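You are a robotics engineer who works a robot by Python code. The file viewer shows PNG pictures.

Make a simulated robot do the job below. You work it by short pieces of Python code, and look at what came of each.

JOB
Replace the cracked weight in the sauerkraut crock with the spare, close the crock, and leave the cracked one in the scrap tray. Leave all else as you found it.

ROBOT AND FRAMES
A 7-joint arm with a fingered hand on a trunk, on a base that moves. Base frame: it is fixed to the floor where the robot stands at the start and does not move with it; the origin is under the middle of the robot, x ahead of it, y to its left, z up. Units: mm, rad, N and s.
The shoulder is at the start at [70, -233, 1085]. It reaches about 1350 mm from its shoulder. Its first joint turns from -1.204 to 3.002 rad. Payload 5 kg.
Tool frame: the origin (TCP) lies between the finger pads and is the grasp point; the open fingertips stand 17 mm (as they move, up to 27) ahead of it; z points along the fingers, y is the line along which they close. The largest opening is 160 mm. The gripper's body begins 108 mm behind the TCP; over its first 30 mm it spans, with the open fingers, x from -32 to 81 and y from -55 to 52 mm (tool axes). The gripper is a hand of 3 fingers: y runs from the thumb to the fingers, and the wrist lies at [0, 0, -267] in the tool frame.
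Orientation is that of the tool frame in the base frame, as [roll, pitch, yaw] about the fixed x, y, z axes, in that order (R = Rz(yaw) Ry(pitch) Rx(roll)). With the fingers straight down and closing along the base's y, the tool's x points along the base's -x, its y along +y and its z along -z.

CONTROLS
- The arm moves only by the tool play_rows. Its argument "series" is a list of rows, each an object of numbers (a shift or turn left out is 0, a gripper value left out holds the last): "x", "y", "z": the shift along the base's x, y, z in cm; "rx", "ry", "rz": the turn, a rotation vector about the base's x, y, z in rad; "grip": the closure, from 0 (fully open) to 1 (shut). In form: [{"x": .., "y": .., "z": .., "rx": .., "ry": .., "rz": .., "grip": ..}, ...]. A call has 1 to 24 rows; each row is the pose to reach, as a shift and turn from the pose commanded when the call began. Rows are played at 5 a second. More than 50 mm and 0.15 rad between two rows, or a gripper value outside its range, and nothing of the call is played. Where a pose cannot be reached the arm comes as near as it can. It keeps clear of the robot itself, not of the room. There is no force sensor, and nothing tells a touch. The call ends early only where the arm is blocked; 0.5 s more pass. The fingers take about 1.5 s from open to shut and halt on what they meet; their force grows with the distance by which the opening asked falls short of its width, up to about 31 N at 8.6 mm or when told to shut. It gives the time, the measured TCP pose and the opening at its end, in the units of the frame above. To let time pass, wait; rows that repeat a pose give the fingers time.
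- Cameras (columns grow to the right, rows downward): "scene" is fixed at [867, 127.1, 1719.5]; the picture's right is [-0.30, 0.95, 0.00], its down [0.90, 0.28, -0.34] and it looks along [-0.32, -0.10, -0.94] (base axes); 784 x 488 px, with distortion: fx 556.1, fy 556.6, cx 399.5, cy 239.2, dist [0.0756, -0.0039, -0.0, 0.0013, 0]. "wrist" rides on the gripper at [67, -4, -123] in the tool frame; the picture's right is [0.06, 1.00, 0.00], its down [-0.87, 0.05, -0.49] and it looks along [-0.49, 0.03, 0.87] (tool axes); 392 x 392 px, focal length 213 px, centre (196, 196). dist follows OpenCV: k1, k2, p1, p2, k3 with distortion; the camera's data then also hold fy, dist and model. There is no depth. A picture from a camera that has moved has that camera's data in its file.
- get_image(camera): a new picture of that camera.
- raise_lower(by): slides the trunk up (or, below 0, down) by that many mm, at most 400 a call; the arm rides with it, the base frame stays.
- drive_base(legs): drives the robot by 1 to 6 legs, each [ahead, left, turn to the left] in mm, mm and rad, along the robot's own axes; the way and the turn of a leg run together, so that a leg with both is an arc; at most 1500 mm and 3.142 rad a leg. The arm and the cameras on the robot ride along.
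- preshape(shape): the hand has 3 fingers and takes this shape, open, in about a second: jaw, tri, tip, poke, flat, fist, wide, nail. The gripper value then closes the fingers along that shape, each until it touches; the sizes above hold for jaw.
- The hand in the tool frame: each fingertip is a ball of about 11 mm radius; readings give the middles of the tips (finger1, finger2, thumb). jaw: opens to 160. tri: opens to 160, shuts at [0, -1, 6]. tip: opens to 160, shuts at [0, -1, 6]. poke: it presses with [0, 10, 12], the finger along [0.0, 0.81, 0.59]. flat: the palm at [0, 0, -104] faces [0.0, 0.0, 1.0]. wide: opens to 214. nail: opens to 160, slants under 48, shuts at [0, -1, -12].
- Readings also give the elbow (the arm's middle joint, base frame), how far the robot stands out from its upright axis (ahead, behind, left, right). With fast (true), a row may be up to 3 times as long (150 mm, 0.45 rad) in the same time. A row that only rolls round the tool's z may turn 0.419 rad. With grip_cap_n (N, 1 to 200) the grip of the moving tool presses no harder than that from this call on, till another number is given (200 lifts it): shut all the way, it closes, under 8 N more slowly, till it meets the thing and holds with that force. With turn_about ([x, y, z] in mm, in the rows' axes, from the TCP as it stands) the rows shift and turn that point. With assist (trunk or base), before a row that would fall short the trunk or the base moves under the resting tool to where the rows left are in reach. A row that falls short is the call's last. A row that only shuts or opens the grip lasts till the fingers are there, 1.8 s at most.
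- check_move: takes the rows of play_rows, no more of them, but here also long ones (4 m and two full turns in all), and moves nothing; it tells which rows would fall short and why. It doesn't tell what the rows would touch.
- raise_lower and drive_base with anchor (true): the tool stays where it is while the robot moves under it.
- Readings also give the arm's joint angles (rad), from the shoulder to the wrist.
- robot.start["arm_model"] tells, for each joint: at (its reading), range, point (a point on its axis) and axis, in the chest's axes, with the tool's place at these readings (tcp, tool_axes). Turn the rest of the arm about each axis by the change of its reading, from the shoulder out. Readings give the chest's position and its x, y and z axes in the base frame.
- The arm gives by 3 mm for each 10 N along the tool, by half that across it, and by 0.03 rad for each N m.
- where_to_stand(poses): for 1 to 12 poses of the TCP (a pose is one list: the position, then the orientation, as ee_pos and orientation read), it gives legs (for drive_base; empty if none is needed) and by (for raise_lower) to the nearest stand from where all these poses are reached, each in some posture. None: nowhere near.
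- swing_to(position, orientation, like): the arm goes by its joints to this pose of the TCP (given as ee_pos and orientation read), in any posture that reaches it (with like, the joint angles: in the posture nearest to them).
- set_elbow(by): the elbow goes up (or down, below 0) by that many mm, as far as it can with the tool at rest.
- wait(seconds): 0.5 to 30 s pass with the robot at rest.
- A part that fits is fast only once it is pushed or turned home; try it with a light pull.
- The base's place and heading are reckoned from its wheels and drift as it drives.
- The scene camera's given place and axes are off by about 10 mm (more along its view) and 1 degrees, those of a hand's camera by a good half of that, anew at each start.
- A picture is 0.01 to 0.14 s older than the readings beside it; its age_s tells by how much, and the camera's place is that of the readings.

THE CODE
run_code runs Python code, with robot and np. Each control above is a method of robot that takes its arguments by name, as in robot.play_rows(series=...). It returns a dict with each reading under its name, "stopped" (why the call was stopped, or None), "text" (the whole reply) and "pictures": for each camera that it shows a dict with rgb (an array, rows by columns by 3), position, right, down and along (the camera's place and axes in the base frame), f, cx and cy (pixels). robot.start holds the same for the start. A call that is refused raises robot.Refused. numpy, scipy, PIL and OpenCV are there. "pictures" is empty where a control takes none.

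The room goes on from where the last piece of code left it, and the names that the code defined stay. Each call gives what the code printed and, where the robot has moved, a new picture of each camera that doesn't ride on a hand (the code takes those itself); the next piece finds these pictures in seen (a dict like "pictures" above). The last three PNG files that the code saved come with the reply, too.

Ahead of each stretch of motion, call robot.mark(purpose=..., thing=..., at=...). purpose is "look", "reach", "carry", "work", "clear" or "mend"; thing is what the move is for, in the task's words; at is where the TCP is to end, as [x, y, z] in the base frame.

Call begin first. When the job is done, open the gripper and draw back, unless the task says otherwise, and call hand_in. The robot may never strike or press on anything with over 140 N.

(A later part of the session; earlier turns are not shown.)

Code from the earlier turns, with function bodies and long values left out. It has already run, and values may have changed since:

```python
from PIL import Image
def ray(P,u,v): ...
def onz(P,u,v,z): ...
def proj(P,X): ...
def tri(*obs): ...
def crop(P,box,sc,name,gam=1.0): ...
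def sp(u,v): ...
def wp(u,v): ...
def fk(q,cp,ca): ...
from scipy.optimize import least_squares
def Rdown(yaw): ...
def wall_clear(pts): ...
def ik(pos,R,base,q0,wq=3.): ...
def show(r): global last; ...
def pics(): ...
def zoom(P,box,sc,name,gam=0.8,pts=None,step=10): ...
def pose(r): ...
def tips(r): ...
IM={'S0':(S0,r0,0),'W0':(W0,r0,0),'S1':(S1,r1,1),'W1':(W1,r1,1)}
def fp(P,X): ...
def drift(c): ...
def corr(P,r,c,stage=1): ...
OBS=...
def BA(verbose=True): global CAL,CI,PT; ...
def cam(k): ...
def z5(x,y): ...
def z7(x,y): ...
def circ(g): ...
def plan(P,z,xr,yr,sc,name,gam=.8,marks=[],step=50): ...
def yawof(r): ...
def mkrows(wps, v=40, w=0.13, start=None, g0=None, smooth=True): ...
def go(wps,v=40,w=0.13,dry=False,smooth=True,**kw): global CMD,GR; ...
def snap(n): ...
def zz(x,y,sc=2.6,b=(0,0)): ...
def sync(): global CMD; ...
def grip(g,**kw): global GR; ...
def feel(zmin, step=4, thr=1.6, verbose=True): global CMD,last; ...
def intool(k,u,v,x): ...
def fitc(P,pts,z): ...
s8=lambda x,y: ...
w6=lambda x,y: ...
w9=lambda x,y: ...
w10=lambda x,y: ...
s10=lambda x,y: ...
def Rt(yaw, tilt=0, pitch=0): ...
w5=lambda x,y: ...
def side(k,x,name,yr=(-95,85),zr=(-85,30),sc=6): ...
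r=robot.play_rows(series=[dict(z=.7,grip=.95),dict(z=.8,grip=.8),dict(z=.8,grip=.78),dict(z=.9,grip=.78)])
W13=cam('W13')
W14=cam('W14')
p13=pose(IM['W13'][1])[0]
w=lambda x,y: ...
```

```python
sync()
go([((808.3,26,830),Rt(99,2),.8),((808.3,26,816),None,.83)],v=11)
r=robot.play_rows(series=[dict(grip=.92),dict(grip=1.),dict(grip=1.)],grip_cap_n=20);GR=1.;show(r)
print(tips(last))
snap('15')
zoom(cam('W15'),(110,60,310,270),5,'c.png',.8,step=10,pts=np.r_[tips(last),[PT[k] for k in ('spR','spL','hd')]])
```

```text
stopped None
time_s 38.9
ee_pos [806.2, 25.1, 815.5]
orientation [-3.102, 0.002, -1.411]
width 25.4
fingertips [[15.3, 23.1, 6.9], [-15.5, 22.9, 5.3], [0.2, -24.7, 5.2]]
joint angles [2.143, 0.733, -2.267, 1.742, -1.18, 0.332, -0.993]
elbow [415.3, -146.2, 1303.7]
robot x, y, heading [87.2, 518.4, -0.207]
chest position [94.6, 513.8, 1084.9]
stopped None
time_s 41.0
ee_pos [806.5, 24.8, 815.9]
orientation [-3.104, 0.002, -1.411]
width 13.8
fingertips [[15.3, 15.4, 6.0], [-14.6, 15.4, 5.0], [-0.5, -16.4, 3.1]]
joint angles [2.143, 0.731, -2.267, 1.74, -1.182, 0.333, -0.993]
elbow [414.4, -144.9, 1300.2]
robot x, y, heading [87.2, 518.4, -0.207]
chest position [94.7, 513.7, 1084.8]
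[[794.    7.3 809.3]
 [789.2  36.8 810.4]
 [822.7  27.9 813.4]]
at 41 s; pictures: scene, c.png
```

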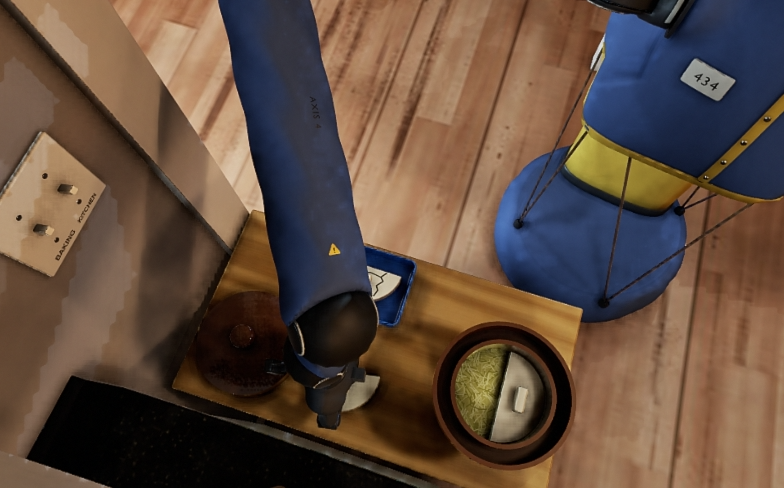

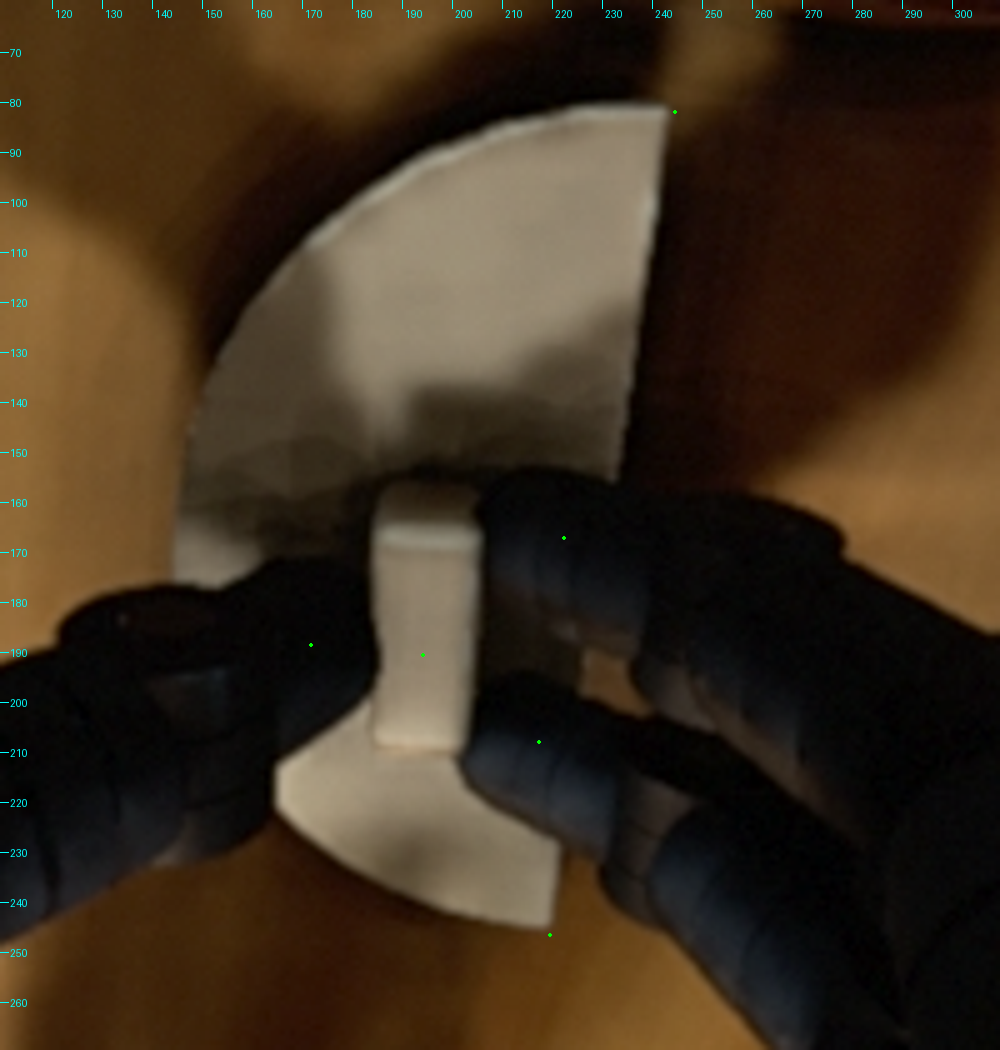

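```python
SPGRASP=pose(last)
sync()
robot.mark(purpose='carry',thing='spare weight',at=[759,234,927])
go([((806,25,845),None,None),((795,40,930),Rt(75,2.2),None),((778,95,1000),Rt(42,2.2),None),((762,190,1008),Rt(10,2.2),None),((758.5,234,987),Rt(0,2.2),None)],v=34,w=.13)
print(tips(last))
snap('16')
zoom(cam('W16'),(110,50,340,280),4.5,'c.png',.8,step=10,pts=np.r_[tips(last),circ(CI['ri'])])
```

```text
stopped None
time_s 44.8
ee_pos [759.2, 236.3, 986.0]
orientation [-3.096, -0.002, -3.138]
width 13.9
fingertips [[14.8, 15.2, 5.1], [-14.6, 15.4, 5.0], [-0.5, -16.4, 3.1]]
joint angles [2.365, 0.482, -2.136, 1.892, -1.26, 0.581, 1.087]
elbow [432.1, -27.2, 1438.2]
robot x, y, heading [87.2, 518.4, -0.207]
chest position [92.6, 515.4, 1083.9]
[[744.3 251.2 980.2]
 [773.7 251.5 980.3]
 [759.8 219.8 983.6]]
at 45 s; pictures: scene, c.png
```

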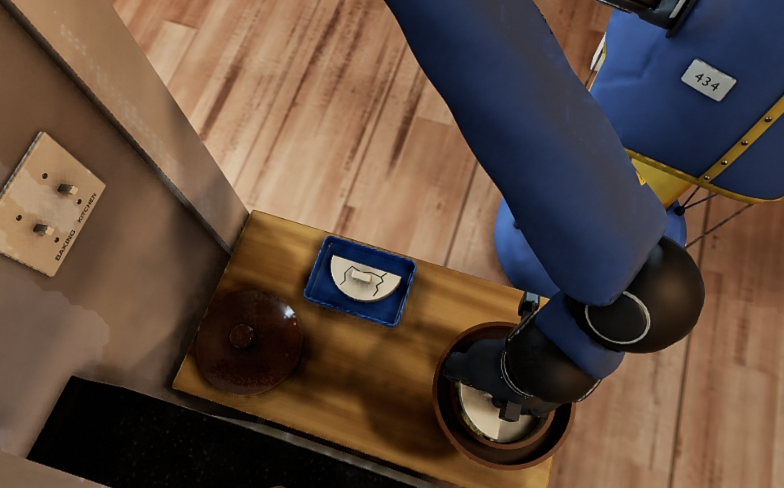

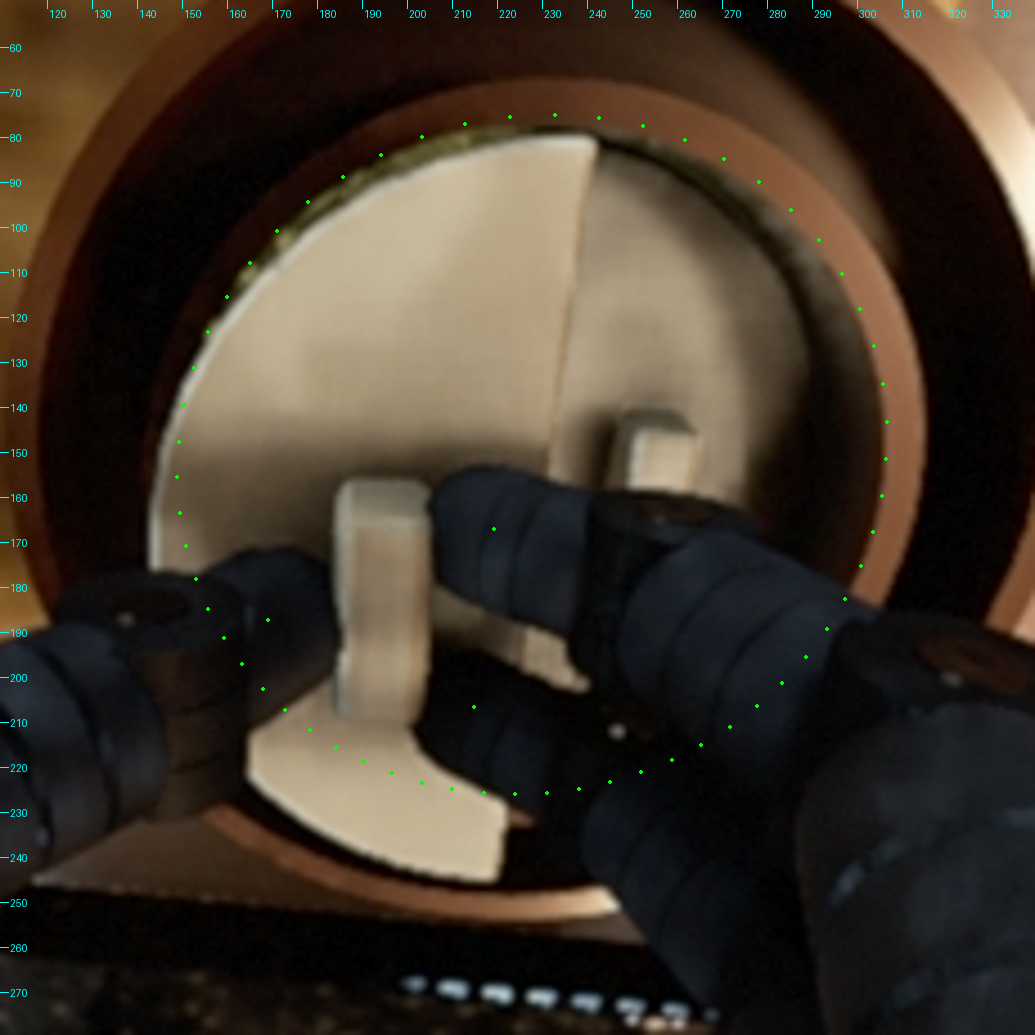

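```python
W=cam('W16');p16=pose(last)[0];w=lambda x,y:zz(x,y,4.5,(110,50))
def fixr(P,pts,z,r):
    X=np.array([onz(P,*p,z) for p in pts])[:,:2]
    s=least_squares(lambda g:np.linalg.norm(X-g,axis=1)-r,[757,260]);return s.x,s.fun
ringpts=[w(*p) for p in [(545,126),(440,134),(370,163),(290,226),(700,162),(800,250),(865,350),(883,450),(868,565)]]
outer=[w(*p) for p in [(560,75),(400,107),(760,140),(926,440),(903,590)]]
print('ring',fixr(W,ringpts,CI['ri'][2],CI['ri'][3]),fitc(W,ringpts,CI['ri'][2]),fitc(W,outer,CI['ri'][2]))
arc=[w(*p) for p in [(597,136),(500,137),(400,163),(300,228),(215,330),(165,440),(149,540),(255,785),(350,848),(430,874),(497,881)]]
for dz in (18,20,22):
    z=p16[2]-dz;a,b=onz(W,*w(598,137),z),onz(W,*w(497,881),z)
    print(dz,a,b,(a+b)/2,np.linalg.norm(a-b),np.degrees(np.arctan2(*(b-a)[1::-1])),fitc(W,arc,z))
W9=cam('W9');w9b=lambda x,y:zz(x,y,5,(110,90))
for z in (906,908.5):
    a,b=onz(W9,*w9b(677,5),z),onz(W9,*w9b(546,780),z);print('good edge',a,b,np.degrees(np.arctan2(*(b-a)[1::-1])))
    a,b=onz(W9,*w9b(654,5),z),onz(W9,*w9b(534,780),z);print('cracked edge',a,b)
W11=cam('W11');z=pose(IM['W11'][1])[0][2]-20
a,b=onz(W11,*zz(638,222),z),onz(W11,*zz(571,641),z);print('cracked on its way out',a,b,(a+b)/2)
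print('ring in W11',fixr(W11,[zz(*p) for p in [(610,208),(520,228),(700,231),(770,300),(798,390),(785,470)]],CI['ri'][2],CI['ri'][3]))
print('good handle now',onz(W,*w(663,431),925.5),'W11',onz(W11,*zz(674,381),925.5))
```

```text
ring (array([758.6, 259.5]), array([-0.1,  0.9,  0.8, -0. , -0.2, -1.4, -0.3,  0.2,  1.6])) (array([761. , 258.4,  66.9]), np.float64(0.9987788693340747)) (array([762.4, 258.7,  74.8]), np.float64(0.6040073430914674))
18 [695.2 259.3 968. ] [819.1 261.1 968. ] [757.2 260.2 968. ] 123.86200309726541 0.8251823405926401 (array([757.4, 260.7,  62.6]), np.float64(0.8862977819422895))
20 [695.2 259.6 966. ] [820.8 261.4 966. ] [758.  260.5 966. ] 125.63349940510604 0.8251823405926502 (array([758.3, 261. ,  63.5]), np.float64(0.898973769889686))
22 [695.2 259.8 964. ] [822.6 261.7 964. ] [758.9 260.8 964. ] 127.40499571294666 0.8251823405926343 (array([759.1, 261.3,  64.4]), np.float64(0.9116497583011522))
good edge [696.7 262.  906. ] [818.9 260.1 906. ] -0.8915330334640029
cracked edge [696.9 259.3 906. ] [819.1 258.  906. ]
good edge [696.6 261.7 908.5] [816.7 259.8 908.5] -0.8915330334639848
cracked edge [696.8 259.  908.5] [816.9 257.8 908.5]
cracked on its way out [694.5 259.  972.6] [817.6 258.  972.6] [756.  258.5 972.6]
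ring in W11 (array([757.2, 259.9]), array([ 0.5,  0.6, -0. , -1.1, -0.4,  1.4]))
good handle now [742.6 285.6 925.5] W11 [741.4 285.5 925.5]
at 45 s; pictures: none, as the robot has not moved
```

```python
sync()
r=go([((758.7,234.0,979),Rt(-1.7,2.2),None),((758.7,233.9,970),None,None),((758.7,233.8,950),None,None)],v=7)
print(yawof(last),tips(last))
snap('17')
zoom(cam('W17'),(110,50,340,280),4.5,'c.png',.8,step=10,pts=np.r_[tips(last),circ(CI['ri'])])
```

```text
stopped None
time_s 46.5
ee_pos [757.8, 235.2, 950.8]
orientation [-3.097, -0.003, 3.115]
width 13.9
fingertips [[14.8, 15.2, 5.1], [-14.6, 15.4, 5.0], [-0.5, -16.4, 3.1]]
joint angles [2.323, 0.49, -2.145, 1.915, -1.234, 0.531, 1.138]
elbow [443.0, -31.1, 1416.5]
robot x, y, heading [87.2, 518.4, -0.207]
chest position [92.8, 515.2, 1083.6]
-1.515976831139383 [[743.4 250.5 945.1]
 [772.8 250.  945.1]
 [757.9 218.7 948.4]]
at 47 s; pictures: scene, c.png
```

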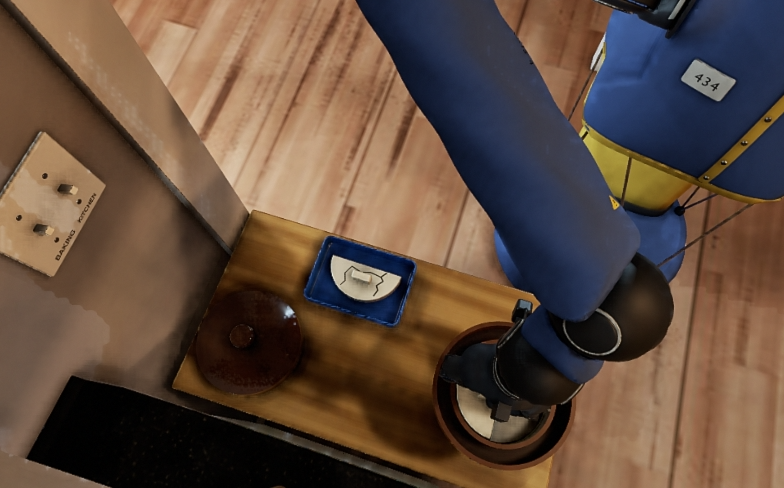

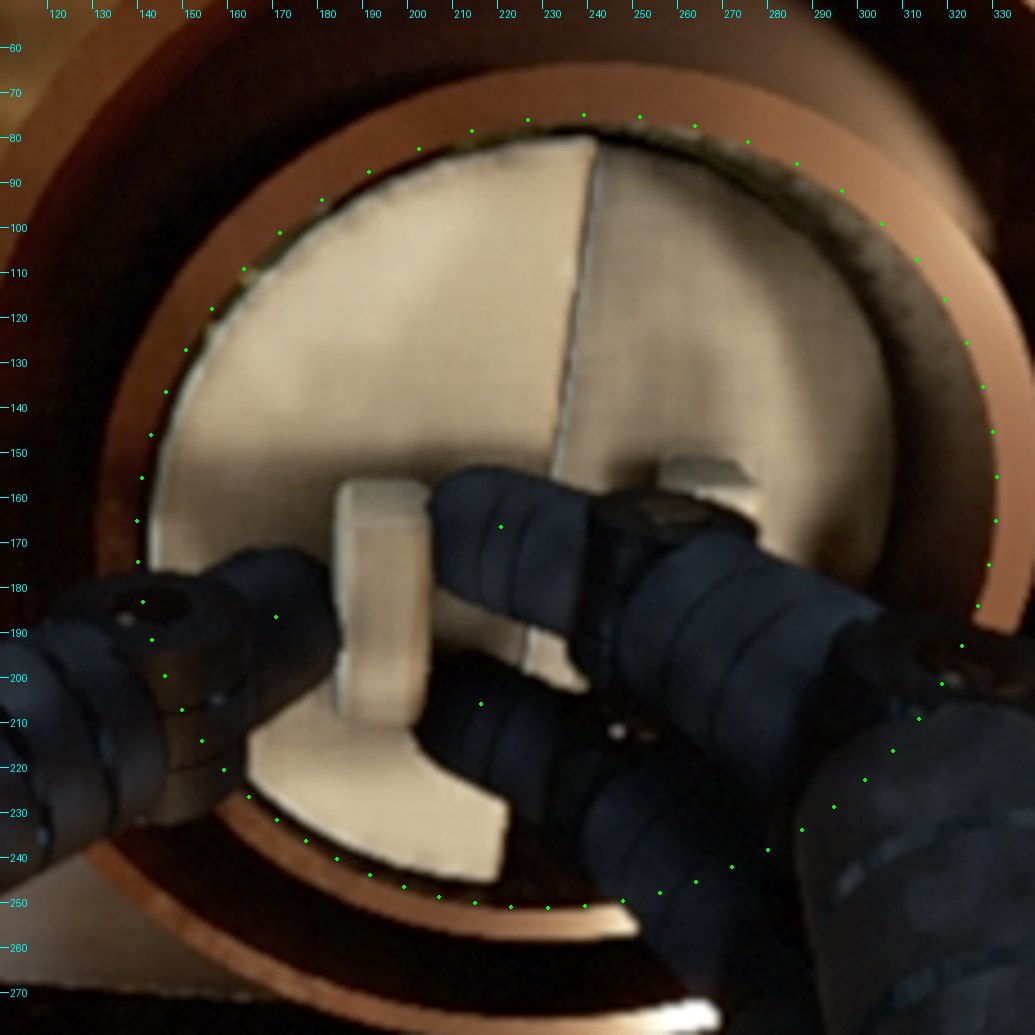

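```python
sync()
r=go([((758.2,235.2,924.5),None,None)],v=7)
print(yawof(last),tips(last))
snap('18')
zoom(cam('W18'),(110,50,340,280),4.5,'c.png',.8,step=10)
```

```text
stopped None
time_s 47.8
ee_pos [760.7, 231.0, 925.1]
orientation [-3.098, 0.0, 3.117]
width 14.1
fingertips [[14.8, 13.8, 4.5], [-14.6, 15.4, 5.0], [1.2, -16.2, 3.7]]
joint angles [2.293, 0.496, -2.155, 1.929, -1.211, 0.496, 1.15]
elbow [449.6, -36.5, 1406.6]
robot x, y, heading [87.3, 518.4, -0.207]
chest position [92.8, 515.2, 1083.6]
-1.4090552577224063 [[746.2 245.  920. ]
 [775.7 245.8 919.4]
 [759.1 214.7 922.1]]
at 48 s; pictures: scene, c.png
```

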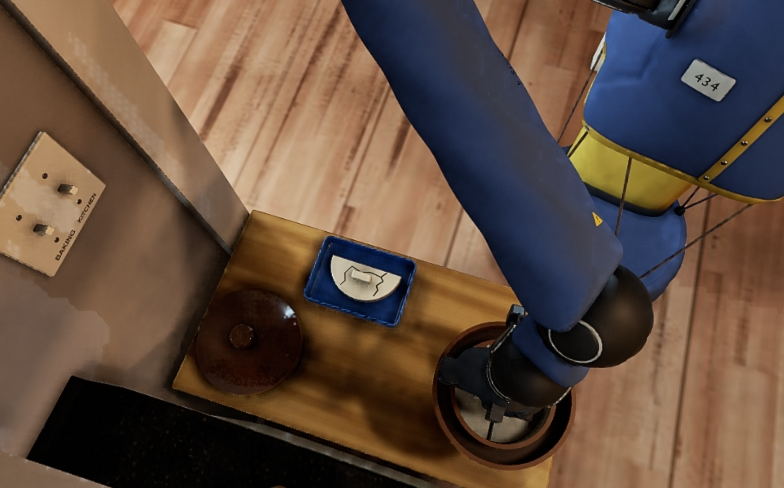

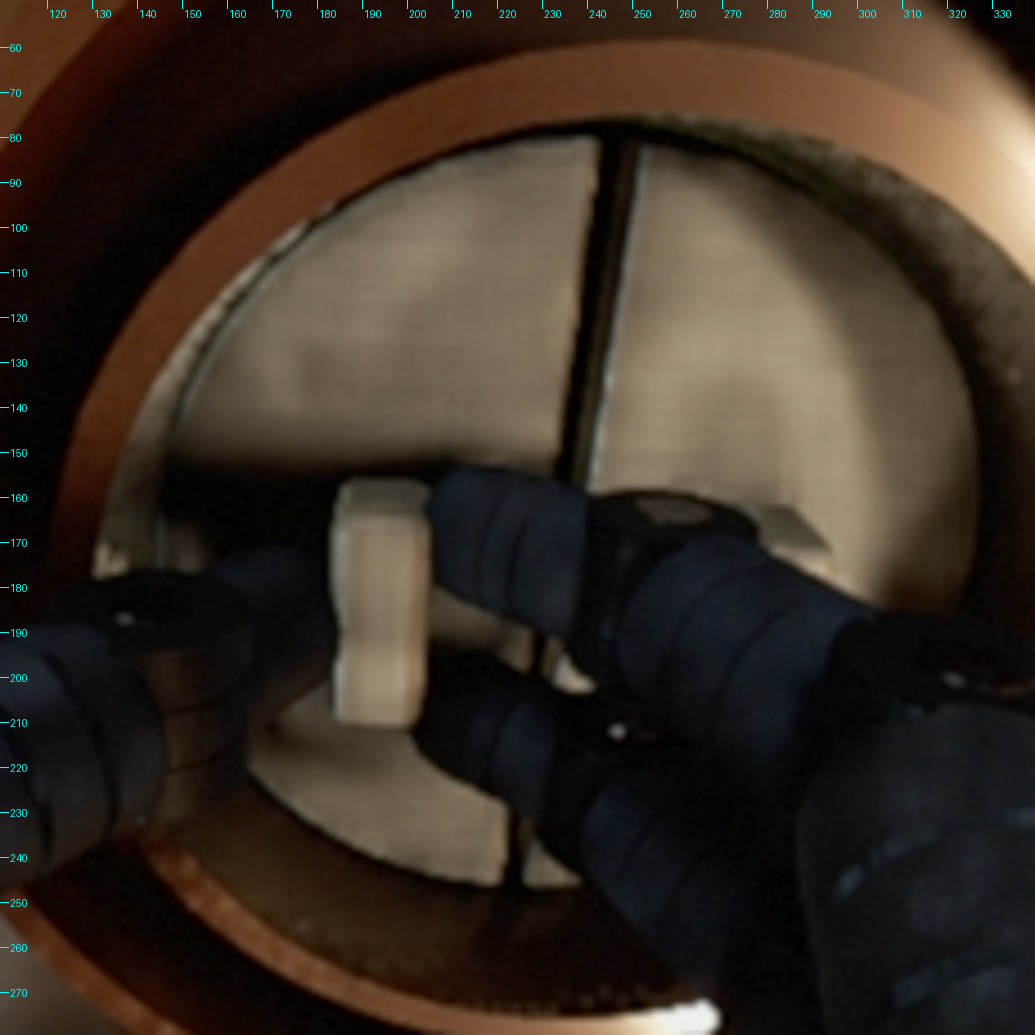

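```python
robot.mark(purpose='clear',thing='spare weight',at=[759,236,975])
r=robot.play_rows(series=[dict(x=-.1,y=.2,z=.05,grip=.95),dict(x=-.15,y=.35,z=.1,grip=.86),dict(x=-.15,y=.35,z=.1,grip=.86),dict(x=-.15,y=.35,z=.1,grip=.86)]);GR=.86;show(r);sync()
print(tips(last))
snap('19')
zoom(cam('W19'),(110,50,340,280),4.5,'c.png',.8,step=10)
```

```text
stopped None
time_s 49.1
ee_pos [757.6, 237.8, 925.7]
orientation [-3.098, 0.0, 3.117]
width 22.0
fingertips [[15.1, 18.6, 5.1], [-15.2, 18.4, 4.8], [-0.9, -20.5, 3.1]]
joint angles [2.293, 0.494, -2.15, 1.934, -1.211, 0.494, 1.161]
elbow [451.9, -36.1, 1405.4]
robot x, y, heading [87.2, 518.4, -0.207]
chest position [92.6, 515.2, 1083.5]
[[743.  256.5 919.8]
 [773.2 255.6 920.1]
 [758.  217.2 923.5]]
at 49 s; pictures: scene, c.png
```

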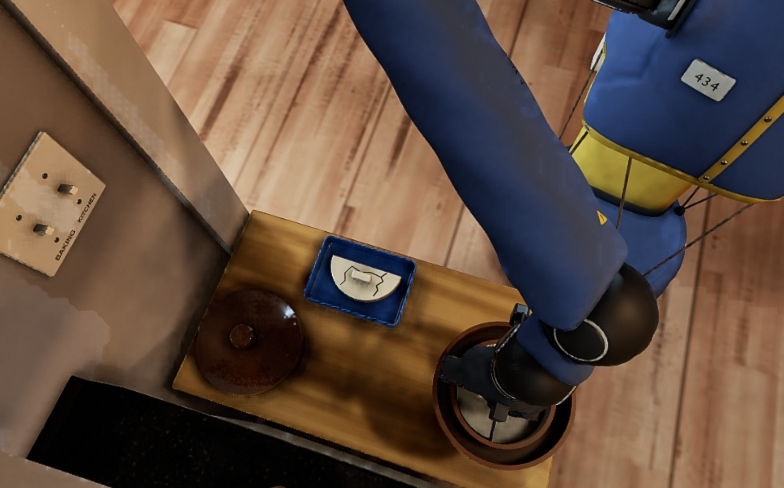

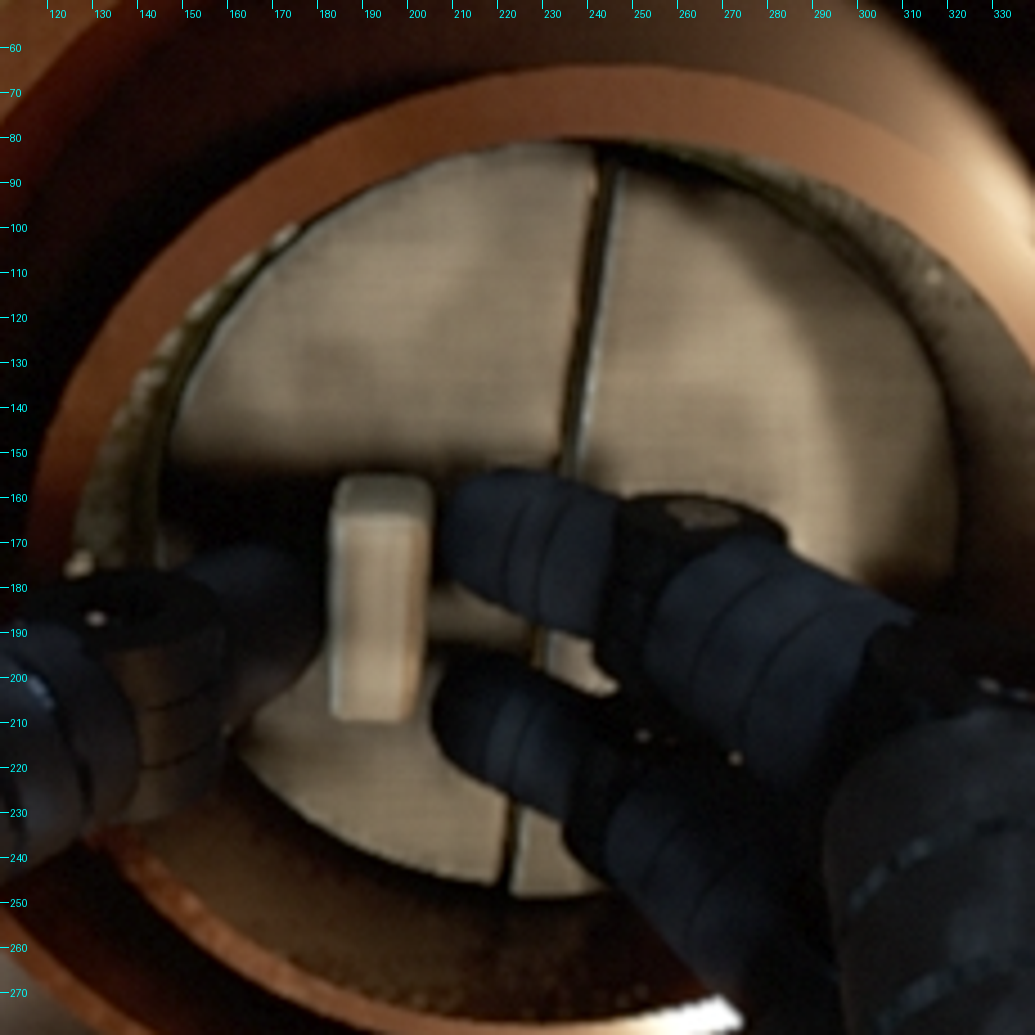

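```python
robot.mark(purpose='reach',thing='crock lid',at=[781,-142,843])
go([((757.6,237.5,948),None,None),((758,232,978),Rt(-2.5,1.5),.8),((768,120,990),Rt(-7,0),.62),((778,-70,945),Rt(-12,0),.6),((781,-140,892),Rt(-12,0),.6)],v=34,grip_cap_n=200)
snap('20')
zoom(cam('S20'),(430,315,585,475),6.5,'b.png',1.0,step=5,pts=np.r_[circ(CI['rim']),circ(CI['ri'])])
zoom(cam('W20'),(60,20,330,270),4,'c.png',.55,step=10,pts=np.r_[tips(last),circ([781.5,-140.3,851,17])])
```

```text
stopped None
time_s 52.7
ee_pos [782.0, -140.5, 890.5]
orientation [-3.138, 0.002, 2.934]
width 63.9
fingertips [[15.2, 41.7, 5.9], [-14.9, 41.5, 5.8], [0.3, -43.9, 5.6]]
joint angles [2.313, 0.794, -2.464, 1.55, -1.267, 0.489, 0.611]
elbow [350.7, -164.7, 1341.8]
robot x, y, heading [87.2, 518.4, -0.207]
chest position [93.0, 514.3, 1083.9]
at 53 s; pictures: scene, b.png, c.png
```

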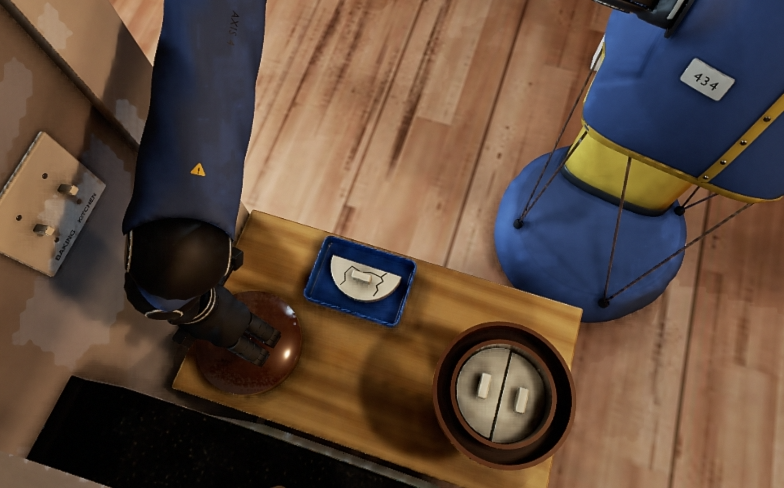

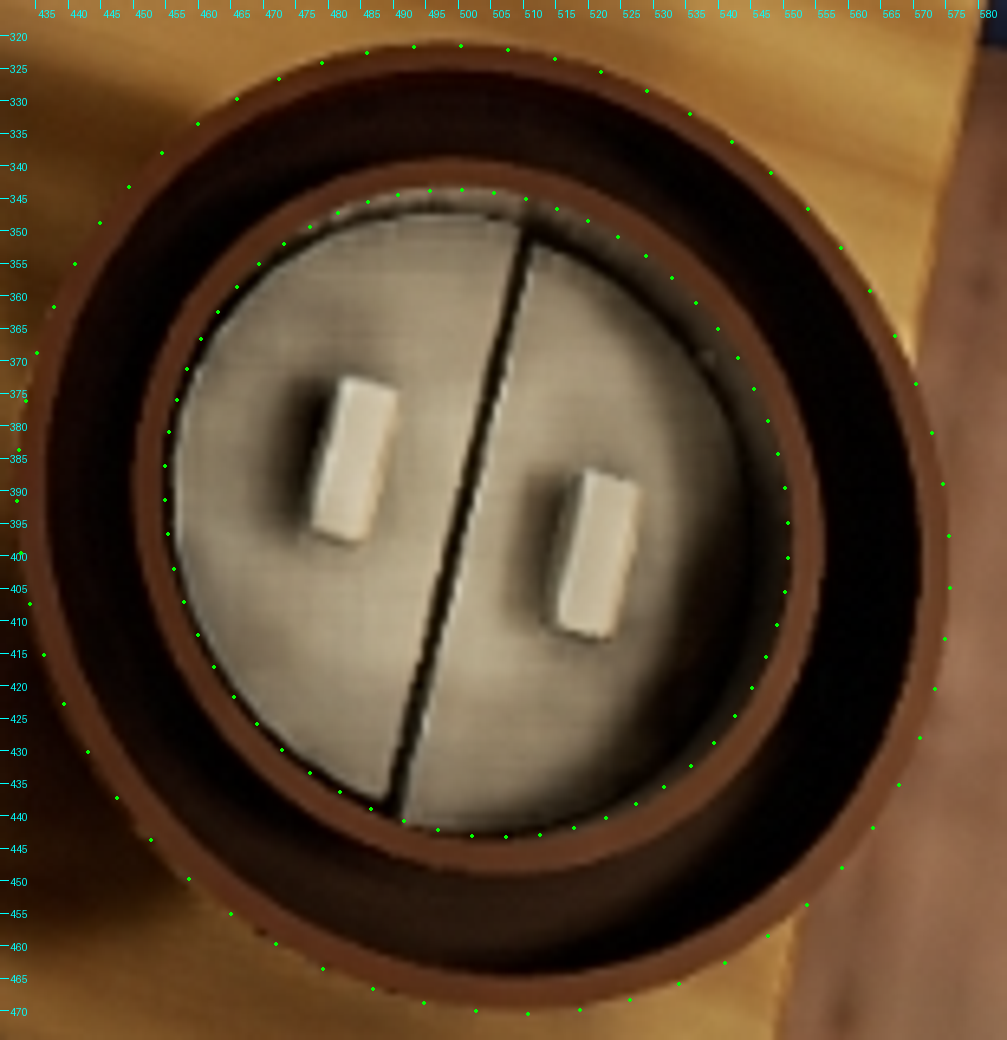

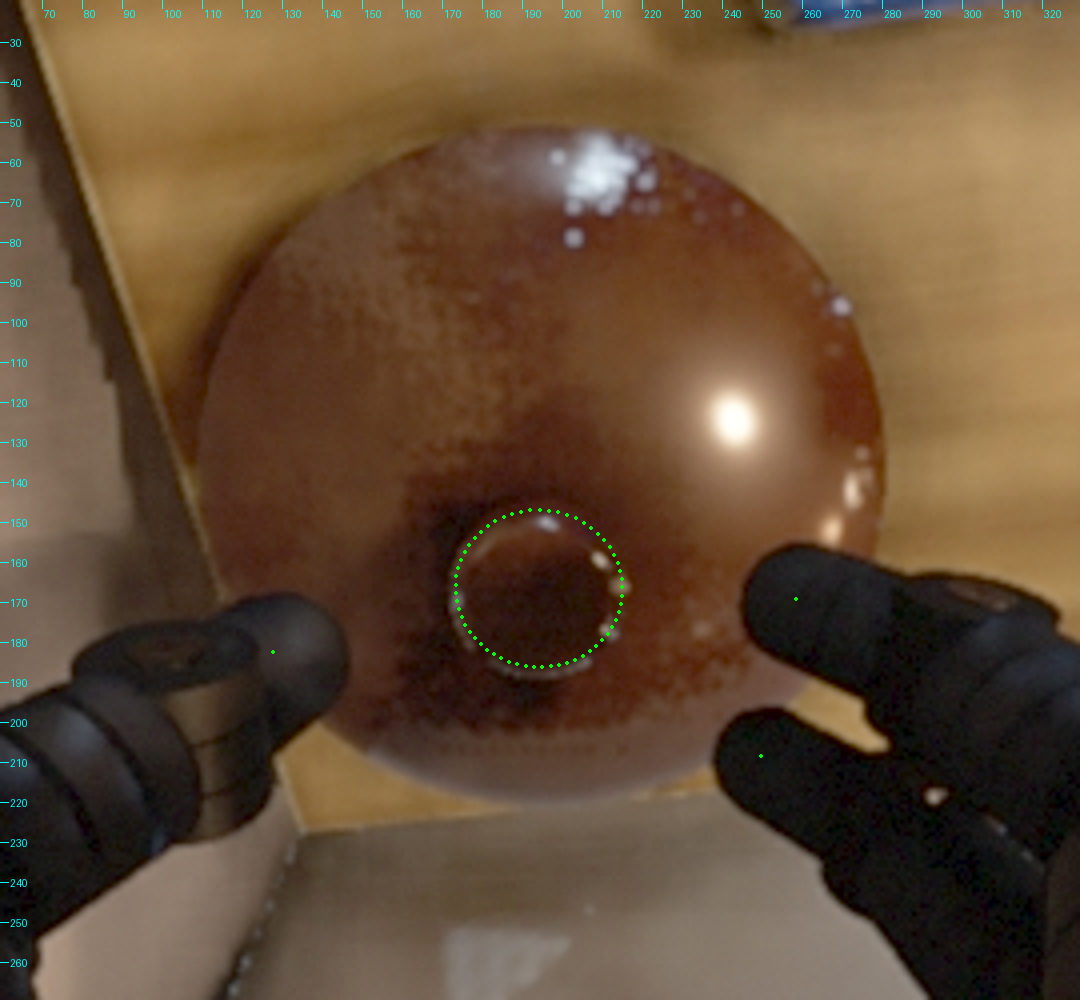

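```python
print(onz(cam('W20'),193.7,169,851))
sync()
go([((783,-142.2,843),None,.63)],v=20)
grip(1.0)
snap('21')
zoom(cam('W21'),(0,0,392,392),2.6,'c.png',.55,step=20)
```

```text
[ 782.6 -140.9  851. ]
stopped None
time_s 53.9
ee_pos [781.4, -143.6, 844.2]
orientation [-3.138, 0.0, 2.934]
width 59.0
fingertips [[14.7, 39.8, 5.7], [-15.5, 40.8, 6.0], [-0.4, -42.1, 4.5]]
joint angles [2.218, 0.834, -2.388, 1.55, -1.276, 0.414, 0.609]
elbow [356.0, -181.5, 1299.0]
robot x, y, heading [87.3, 518.4, -0.207]
chest position [93.0, 513.9, 1081.9]
stopped None
time_s 55.6
ee_pos [781.7, -141.2, 844.9]
orientation [3.139, -0.001, 2.934]
width 27.8
fingertips [[15.0, 24.3, 6.6], [-15.3, 22.9, 7.6], [0.2, -29.2, 4.3]]
joint angles [2.22, 0.836, -2.386, 1.55, -1.276, 0.419, 0.607]
elbow [355.0, -180.7, 1299.0]
robot x, y, heading [87.3, 518.4, -0.207]
chest position [92.7, 514.3, 1082.0]
at 56 s; pictures: scene, c.png
```

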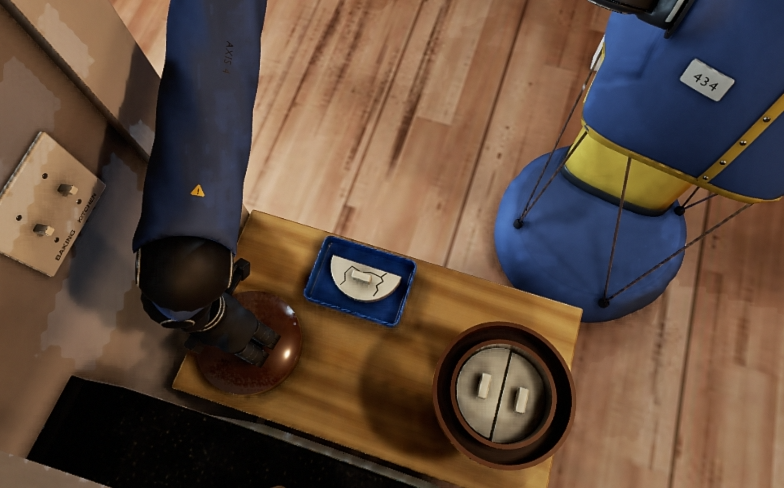

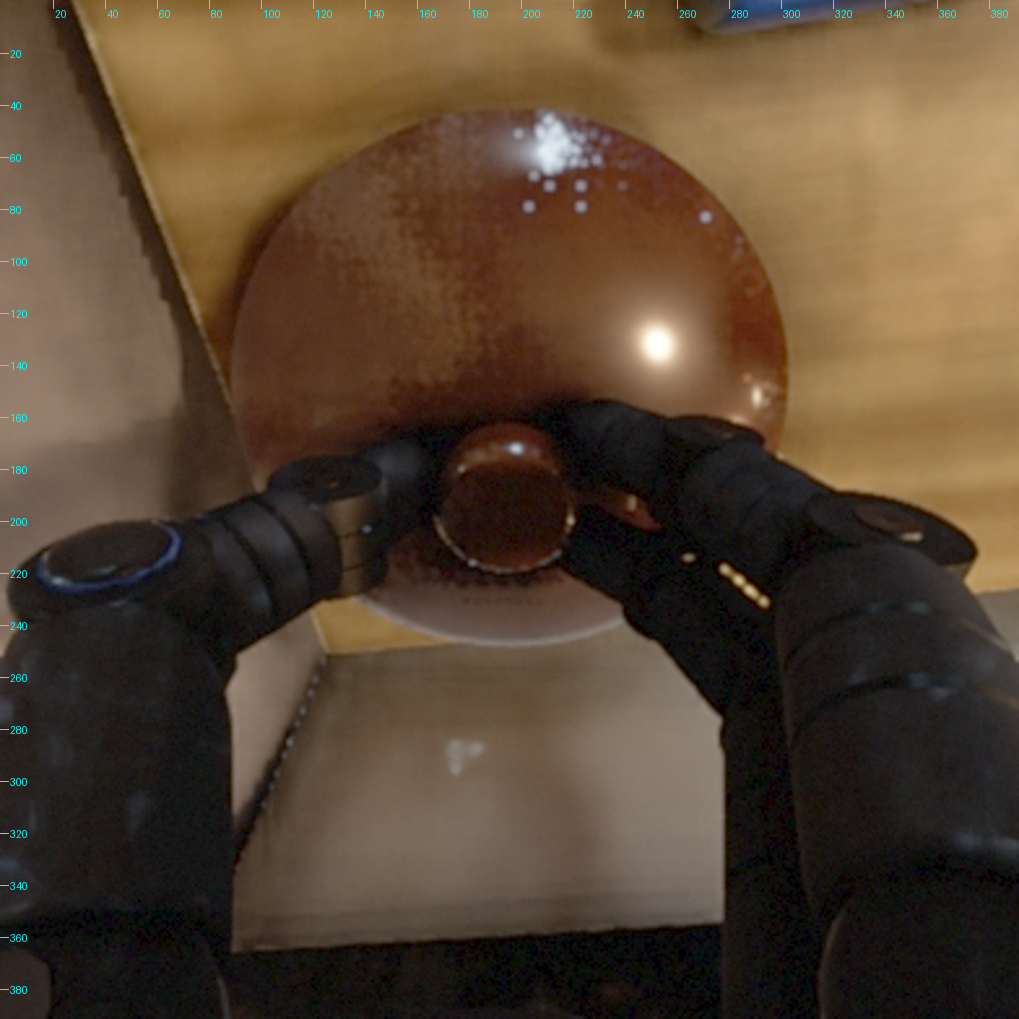

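```python
sync()
robot.mark(purpose='carry',thing='crock lid',at=[758,259,980])
go([((781.5,-140,880),None,None),((778,-95,980),None,None),((770,25,1040),None,None),((760,200,1042),None,None),((757.7,258.7,1020),None,None)],v=32)
snap('22')
W=cam('W22');p=pose(last)[0]
zoom(W,(0,0,392,392),2.6,'c.png',.7,step=20,pts=np.r_[circ(CI['rim'])])
zoom(cam('S22'),(420,300,600,488),5,'b.png',.7)
```

```text
stopped None
time_s 59.9
ee_pos [758.4, 255.6, 1019.8]
orientation [-3.139, 0.0, 2.933]
width 0.3
fingertips [[15.9, 2.8, 4.0], [-14.9, 2.6, 4.1], [-0.1, -4.6, 1.9]]
joint angles [2.391, 0.476, -2.107, 1.868, -1.262, 0.642, 1.3]
elbow [420.5, -22.3, 1446.2]
robot x, y, heading [87.2, 518.4, -0.207]
chest position [93.1, 515.8, 1086.2]
at 60 s; pictures: scene, c.png, b.png
```

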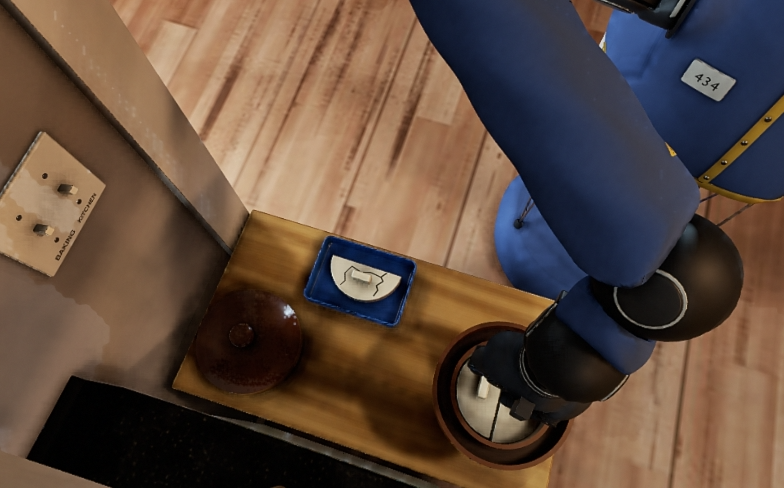

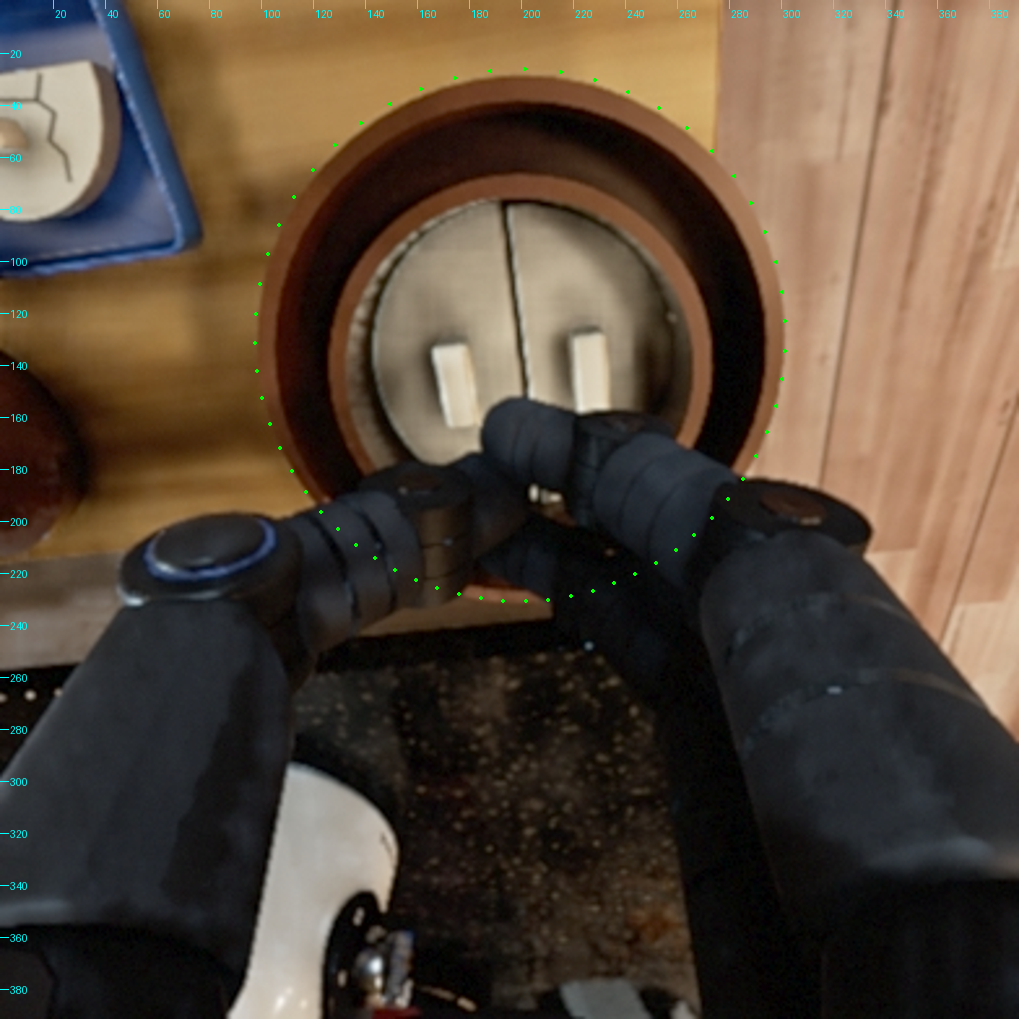

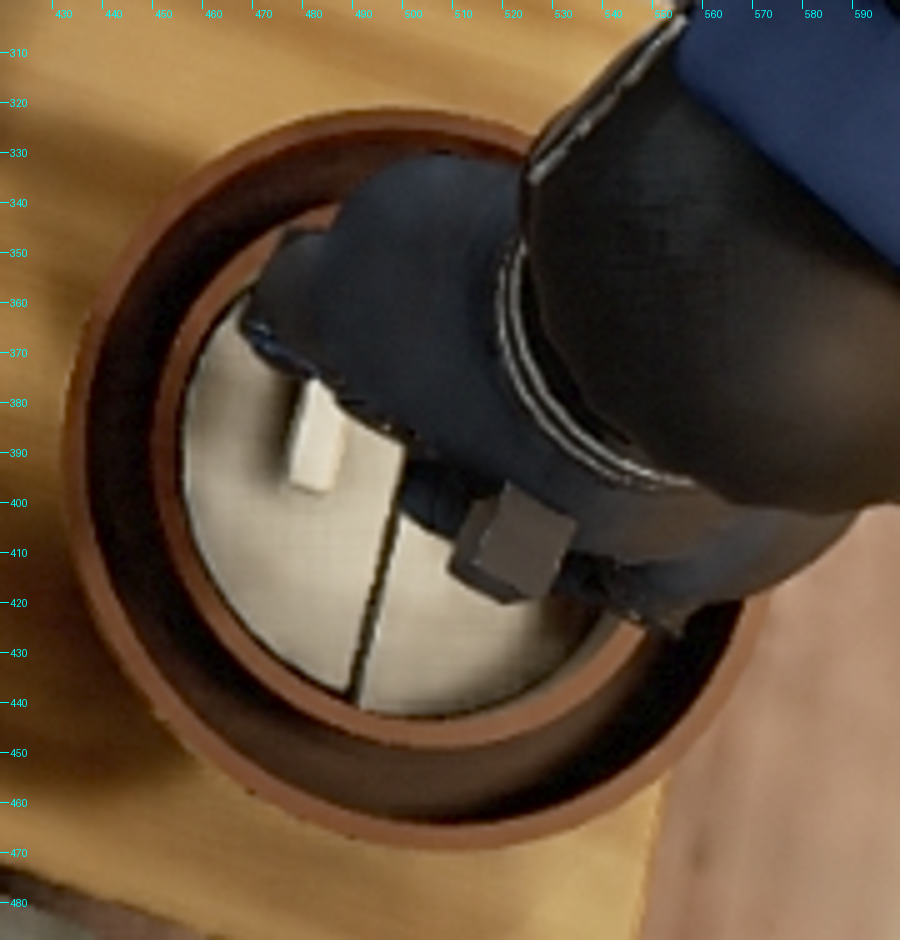

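```python
zoom(cam('S22'),(170,270,320,410),6,'a.png',.55,pts=circ([782.6,-140.9,851,17])[::4])
zoom(cam('S19'),(170,270,320,410),6,'b.png',.55,pts=circ([782.6,-140.9,851,17])[::4])
a=Image.fromarray(np.concatenate([np.array(Image.fromarray(IM[k][0]['rgb'][160:260,15:110]).resize((475,500),Image.BICUBIC)) for k in ('S0','S22')],1));a.save('c.png')
```

```text
at 60 s; pictures: a.png, b.png, c.png
```

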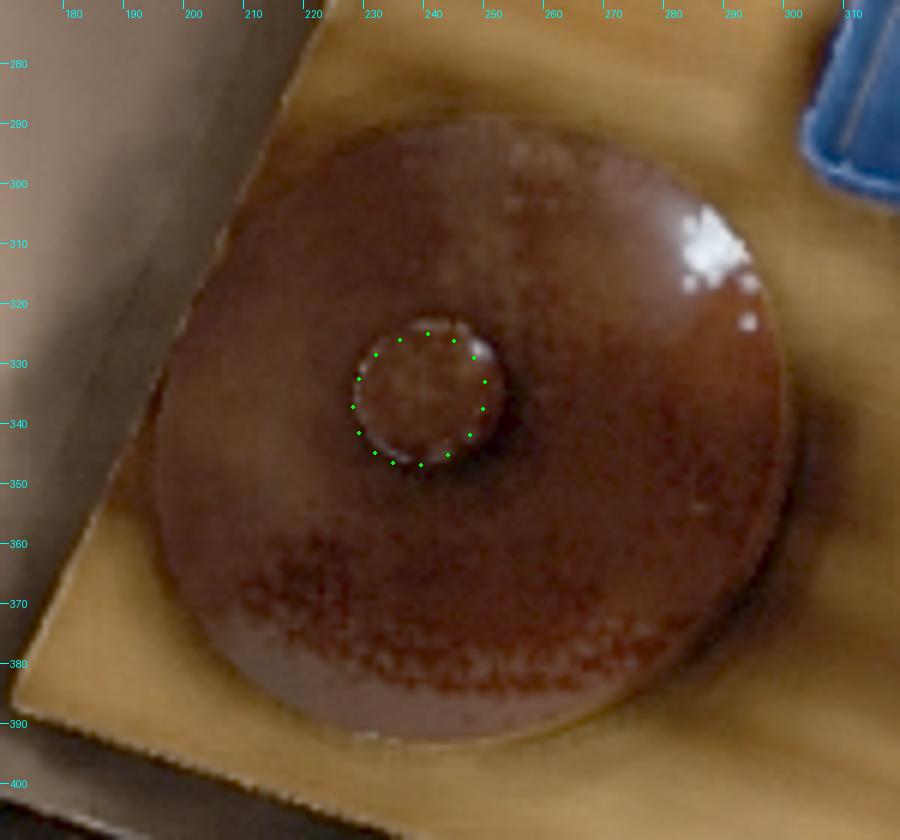

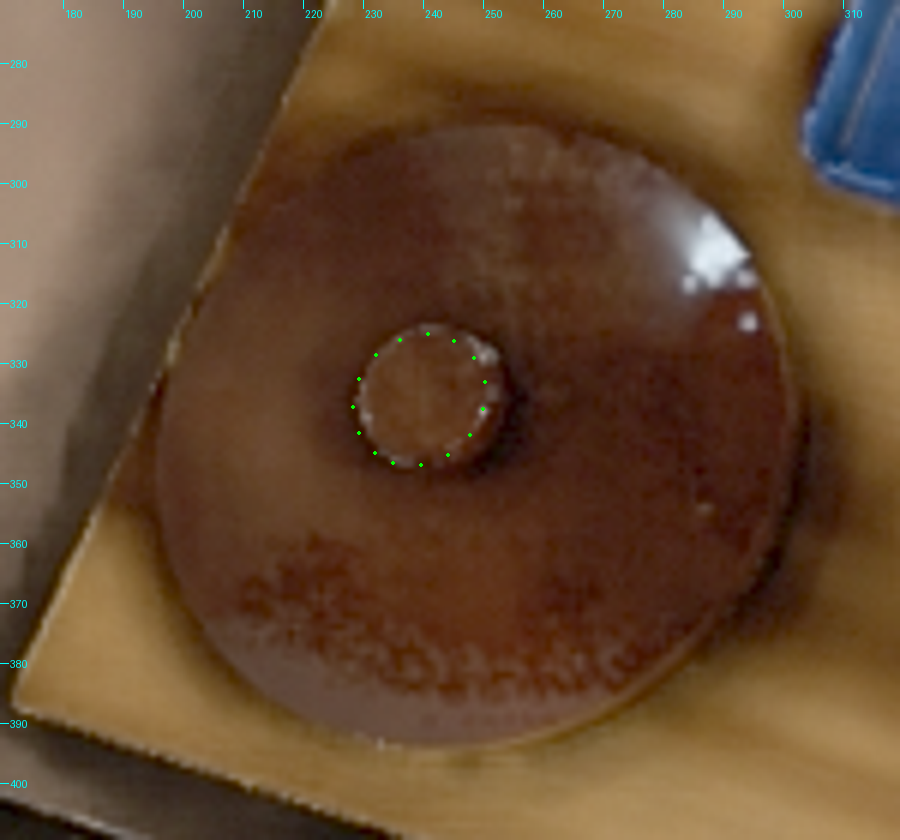

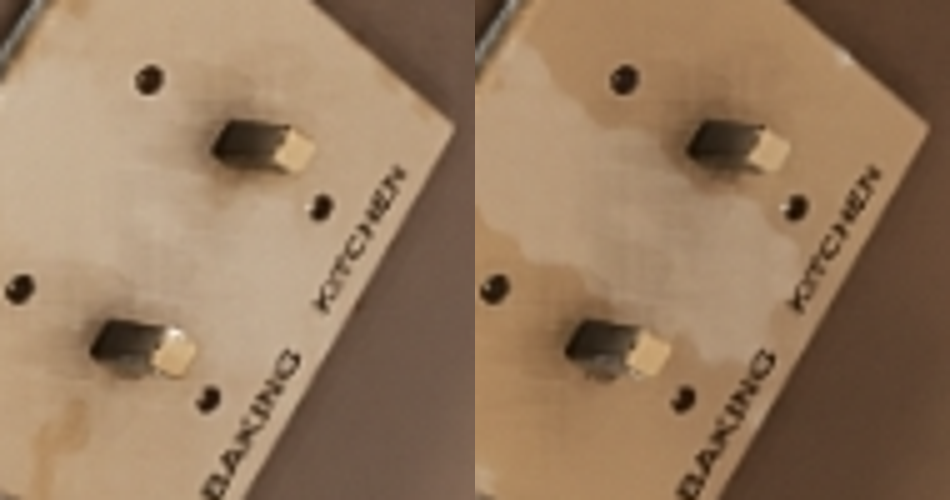

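```python
robot.mark(purpose='mend',thing='crock lid',at=[781,-142,840])
r=robot.preshape(shape='jaw');show(r);GR=0.;sync()
go([((764,150,1015),None,.35),((776,-60,955),None,.6),((781,-141,880),None,.62)],v=34,grip_cap_n=200)
snap('23')
zoom(cam('W23'),(120,110,280,250),6,'c.png',.5,step=10,pts=np.r_[tips(last),circ([781.3,-141.3,851,17])])
```

```text
stopped None
time_s 60.8
ee_pos [758.7, 255.6, 1019.8]
orientation [-3.141, 0.0, 2.933]
width 159.7
fingertips [[14.6, 85.5, 7.5], [-15.3, 83.4, 9.0], [0.0, -86.2, 7.7]]
joint angles [2.391, 0.476, -2.107, 1.868, -1.262, 0.644, 1.3]
elbow [420.5, -22.3, 1446.2]
robot x, y, heading [87.3, 518.4, -0.207]
chest position [93.2, 515.9, 1086.2]
stopped None
time_s 64.1
ee_pos [781.0, -139.6, 879.0]
orientation [-3.141, 0.0, 2.933]
width 60.2
fingertips [[14.9, 41.4, 5.5], [-14.4, 40.9, 6.1], [-0.2, -42.2, 4.4]]
joint angles [2.292, 0.806, -2.443, 1.555, -1.272, 0.471, 0.611]
elbow [351.6, -168.0, 1331.6]
robot x, y, heading [87.3, 518.4, -0.207]
chest position [93.4, 513.1, 1083.2]
at 64 s; pictures: scene, c.png
```

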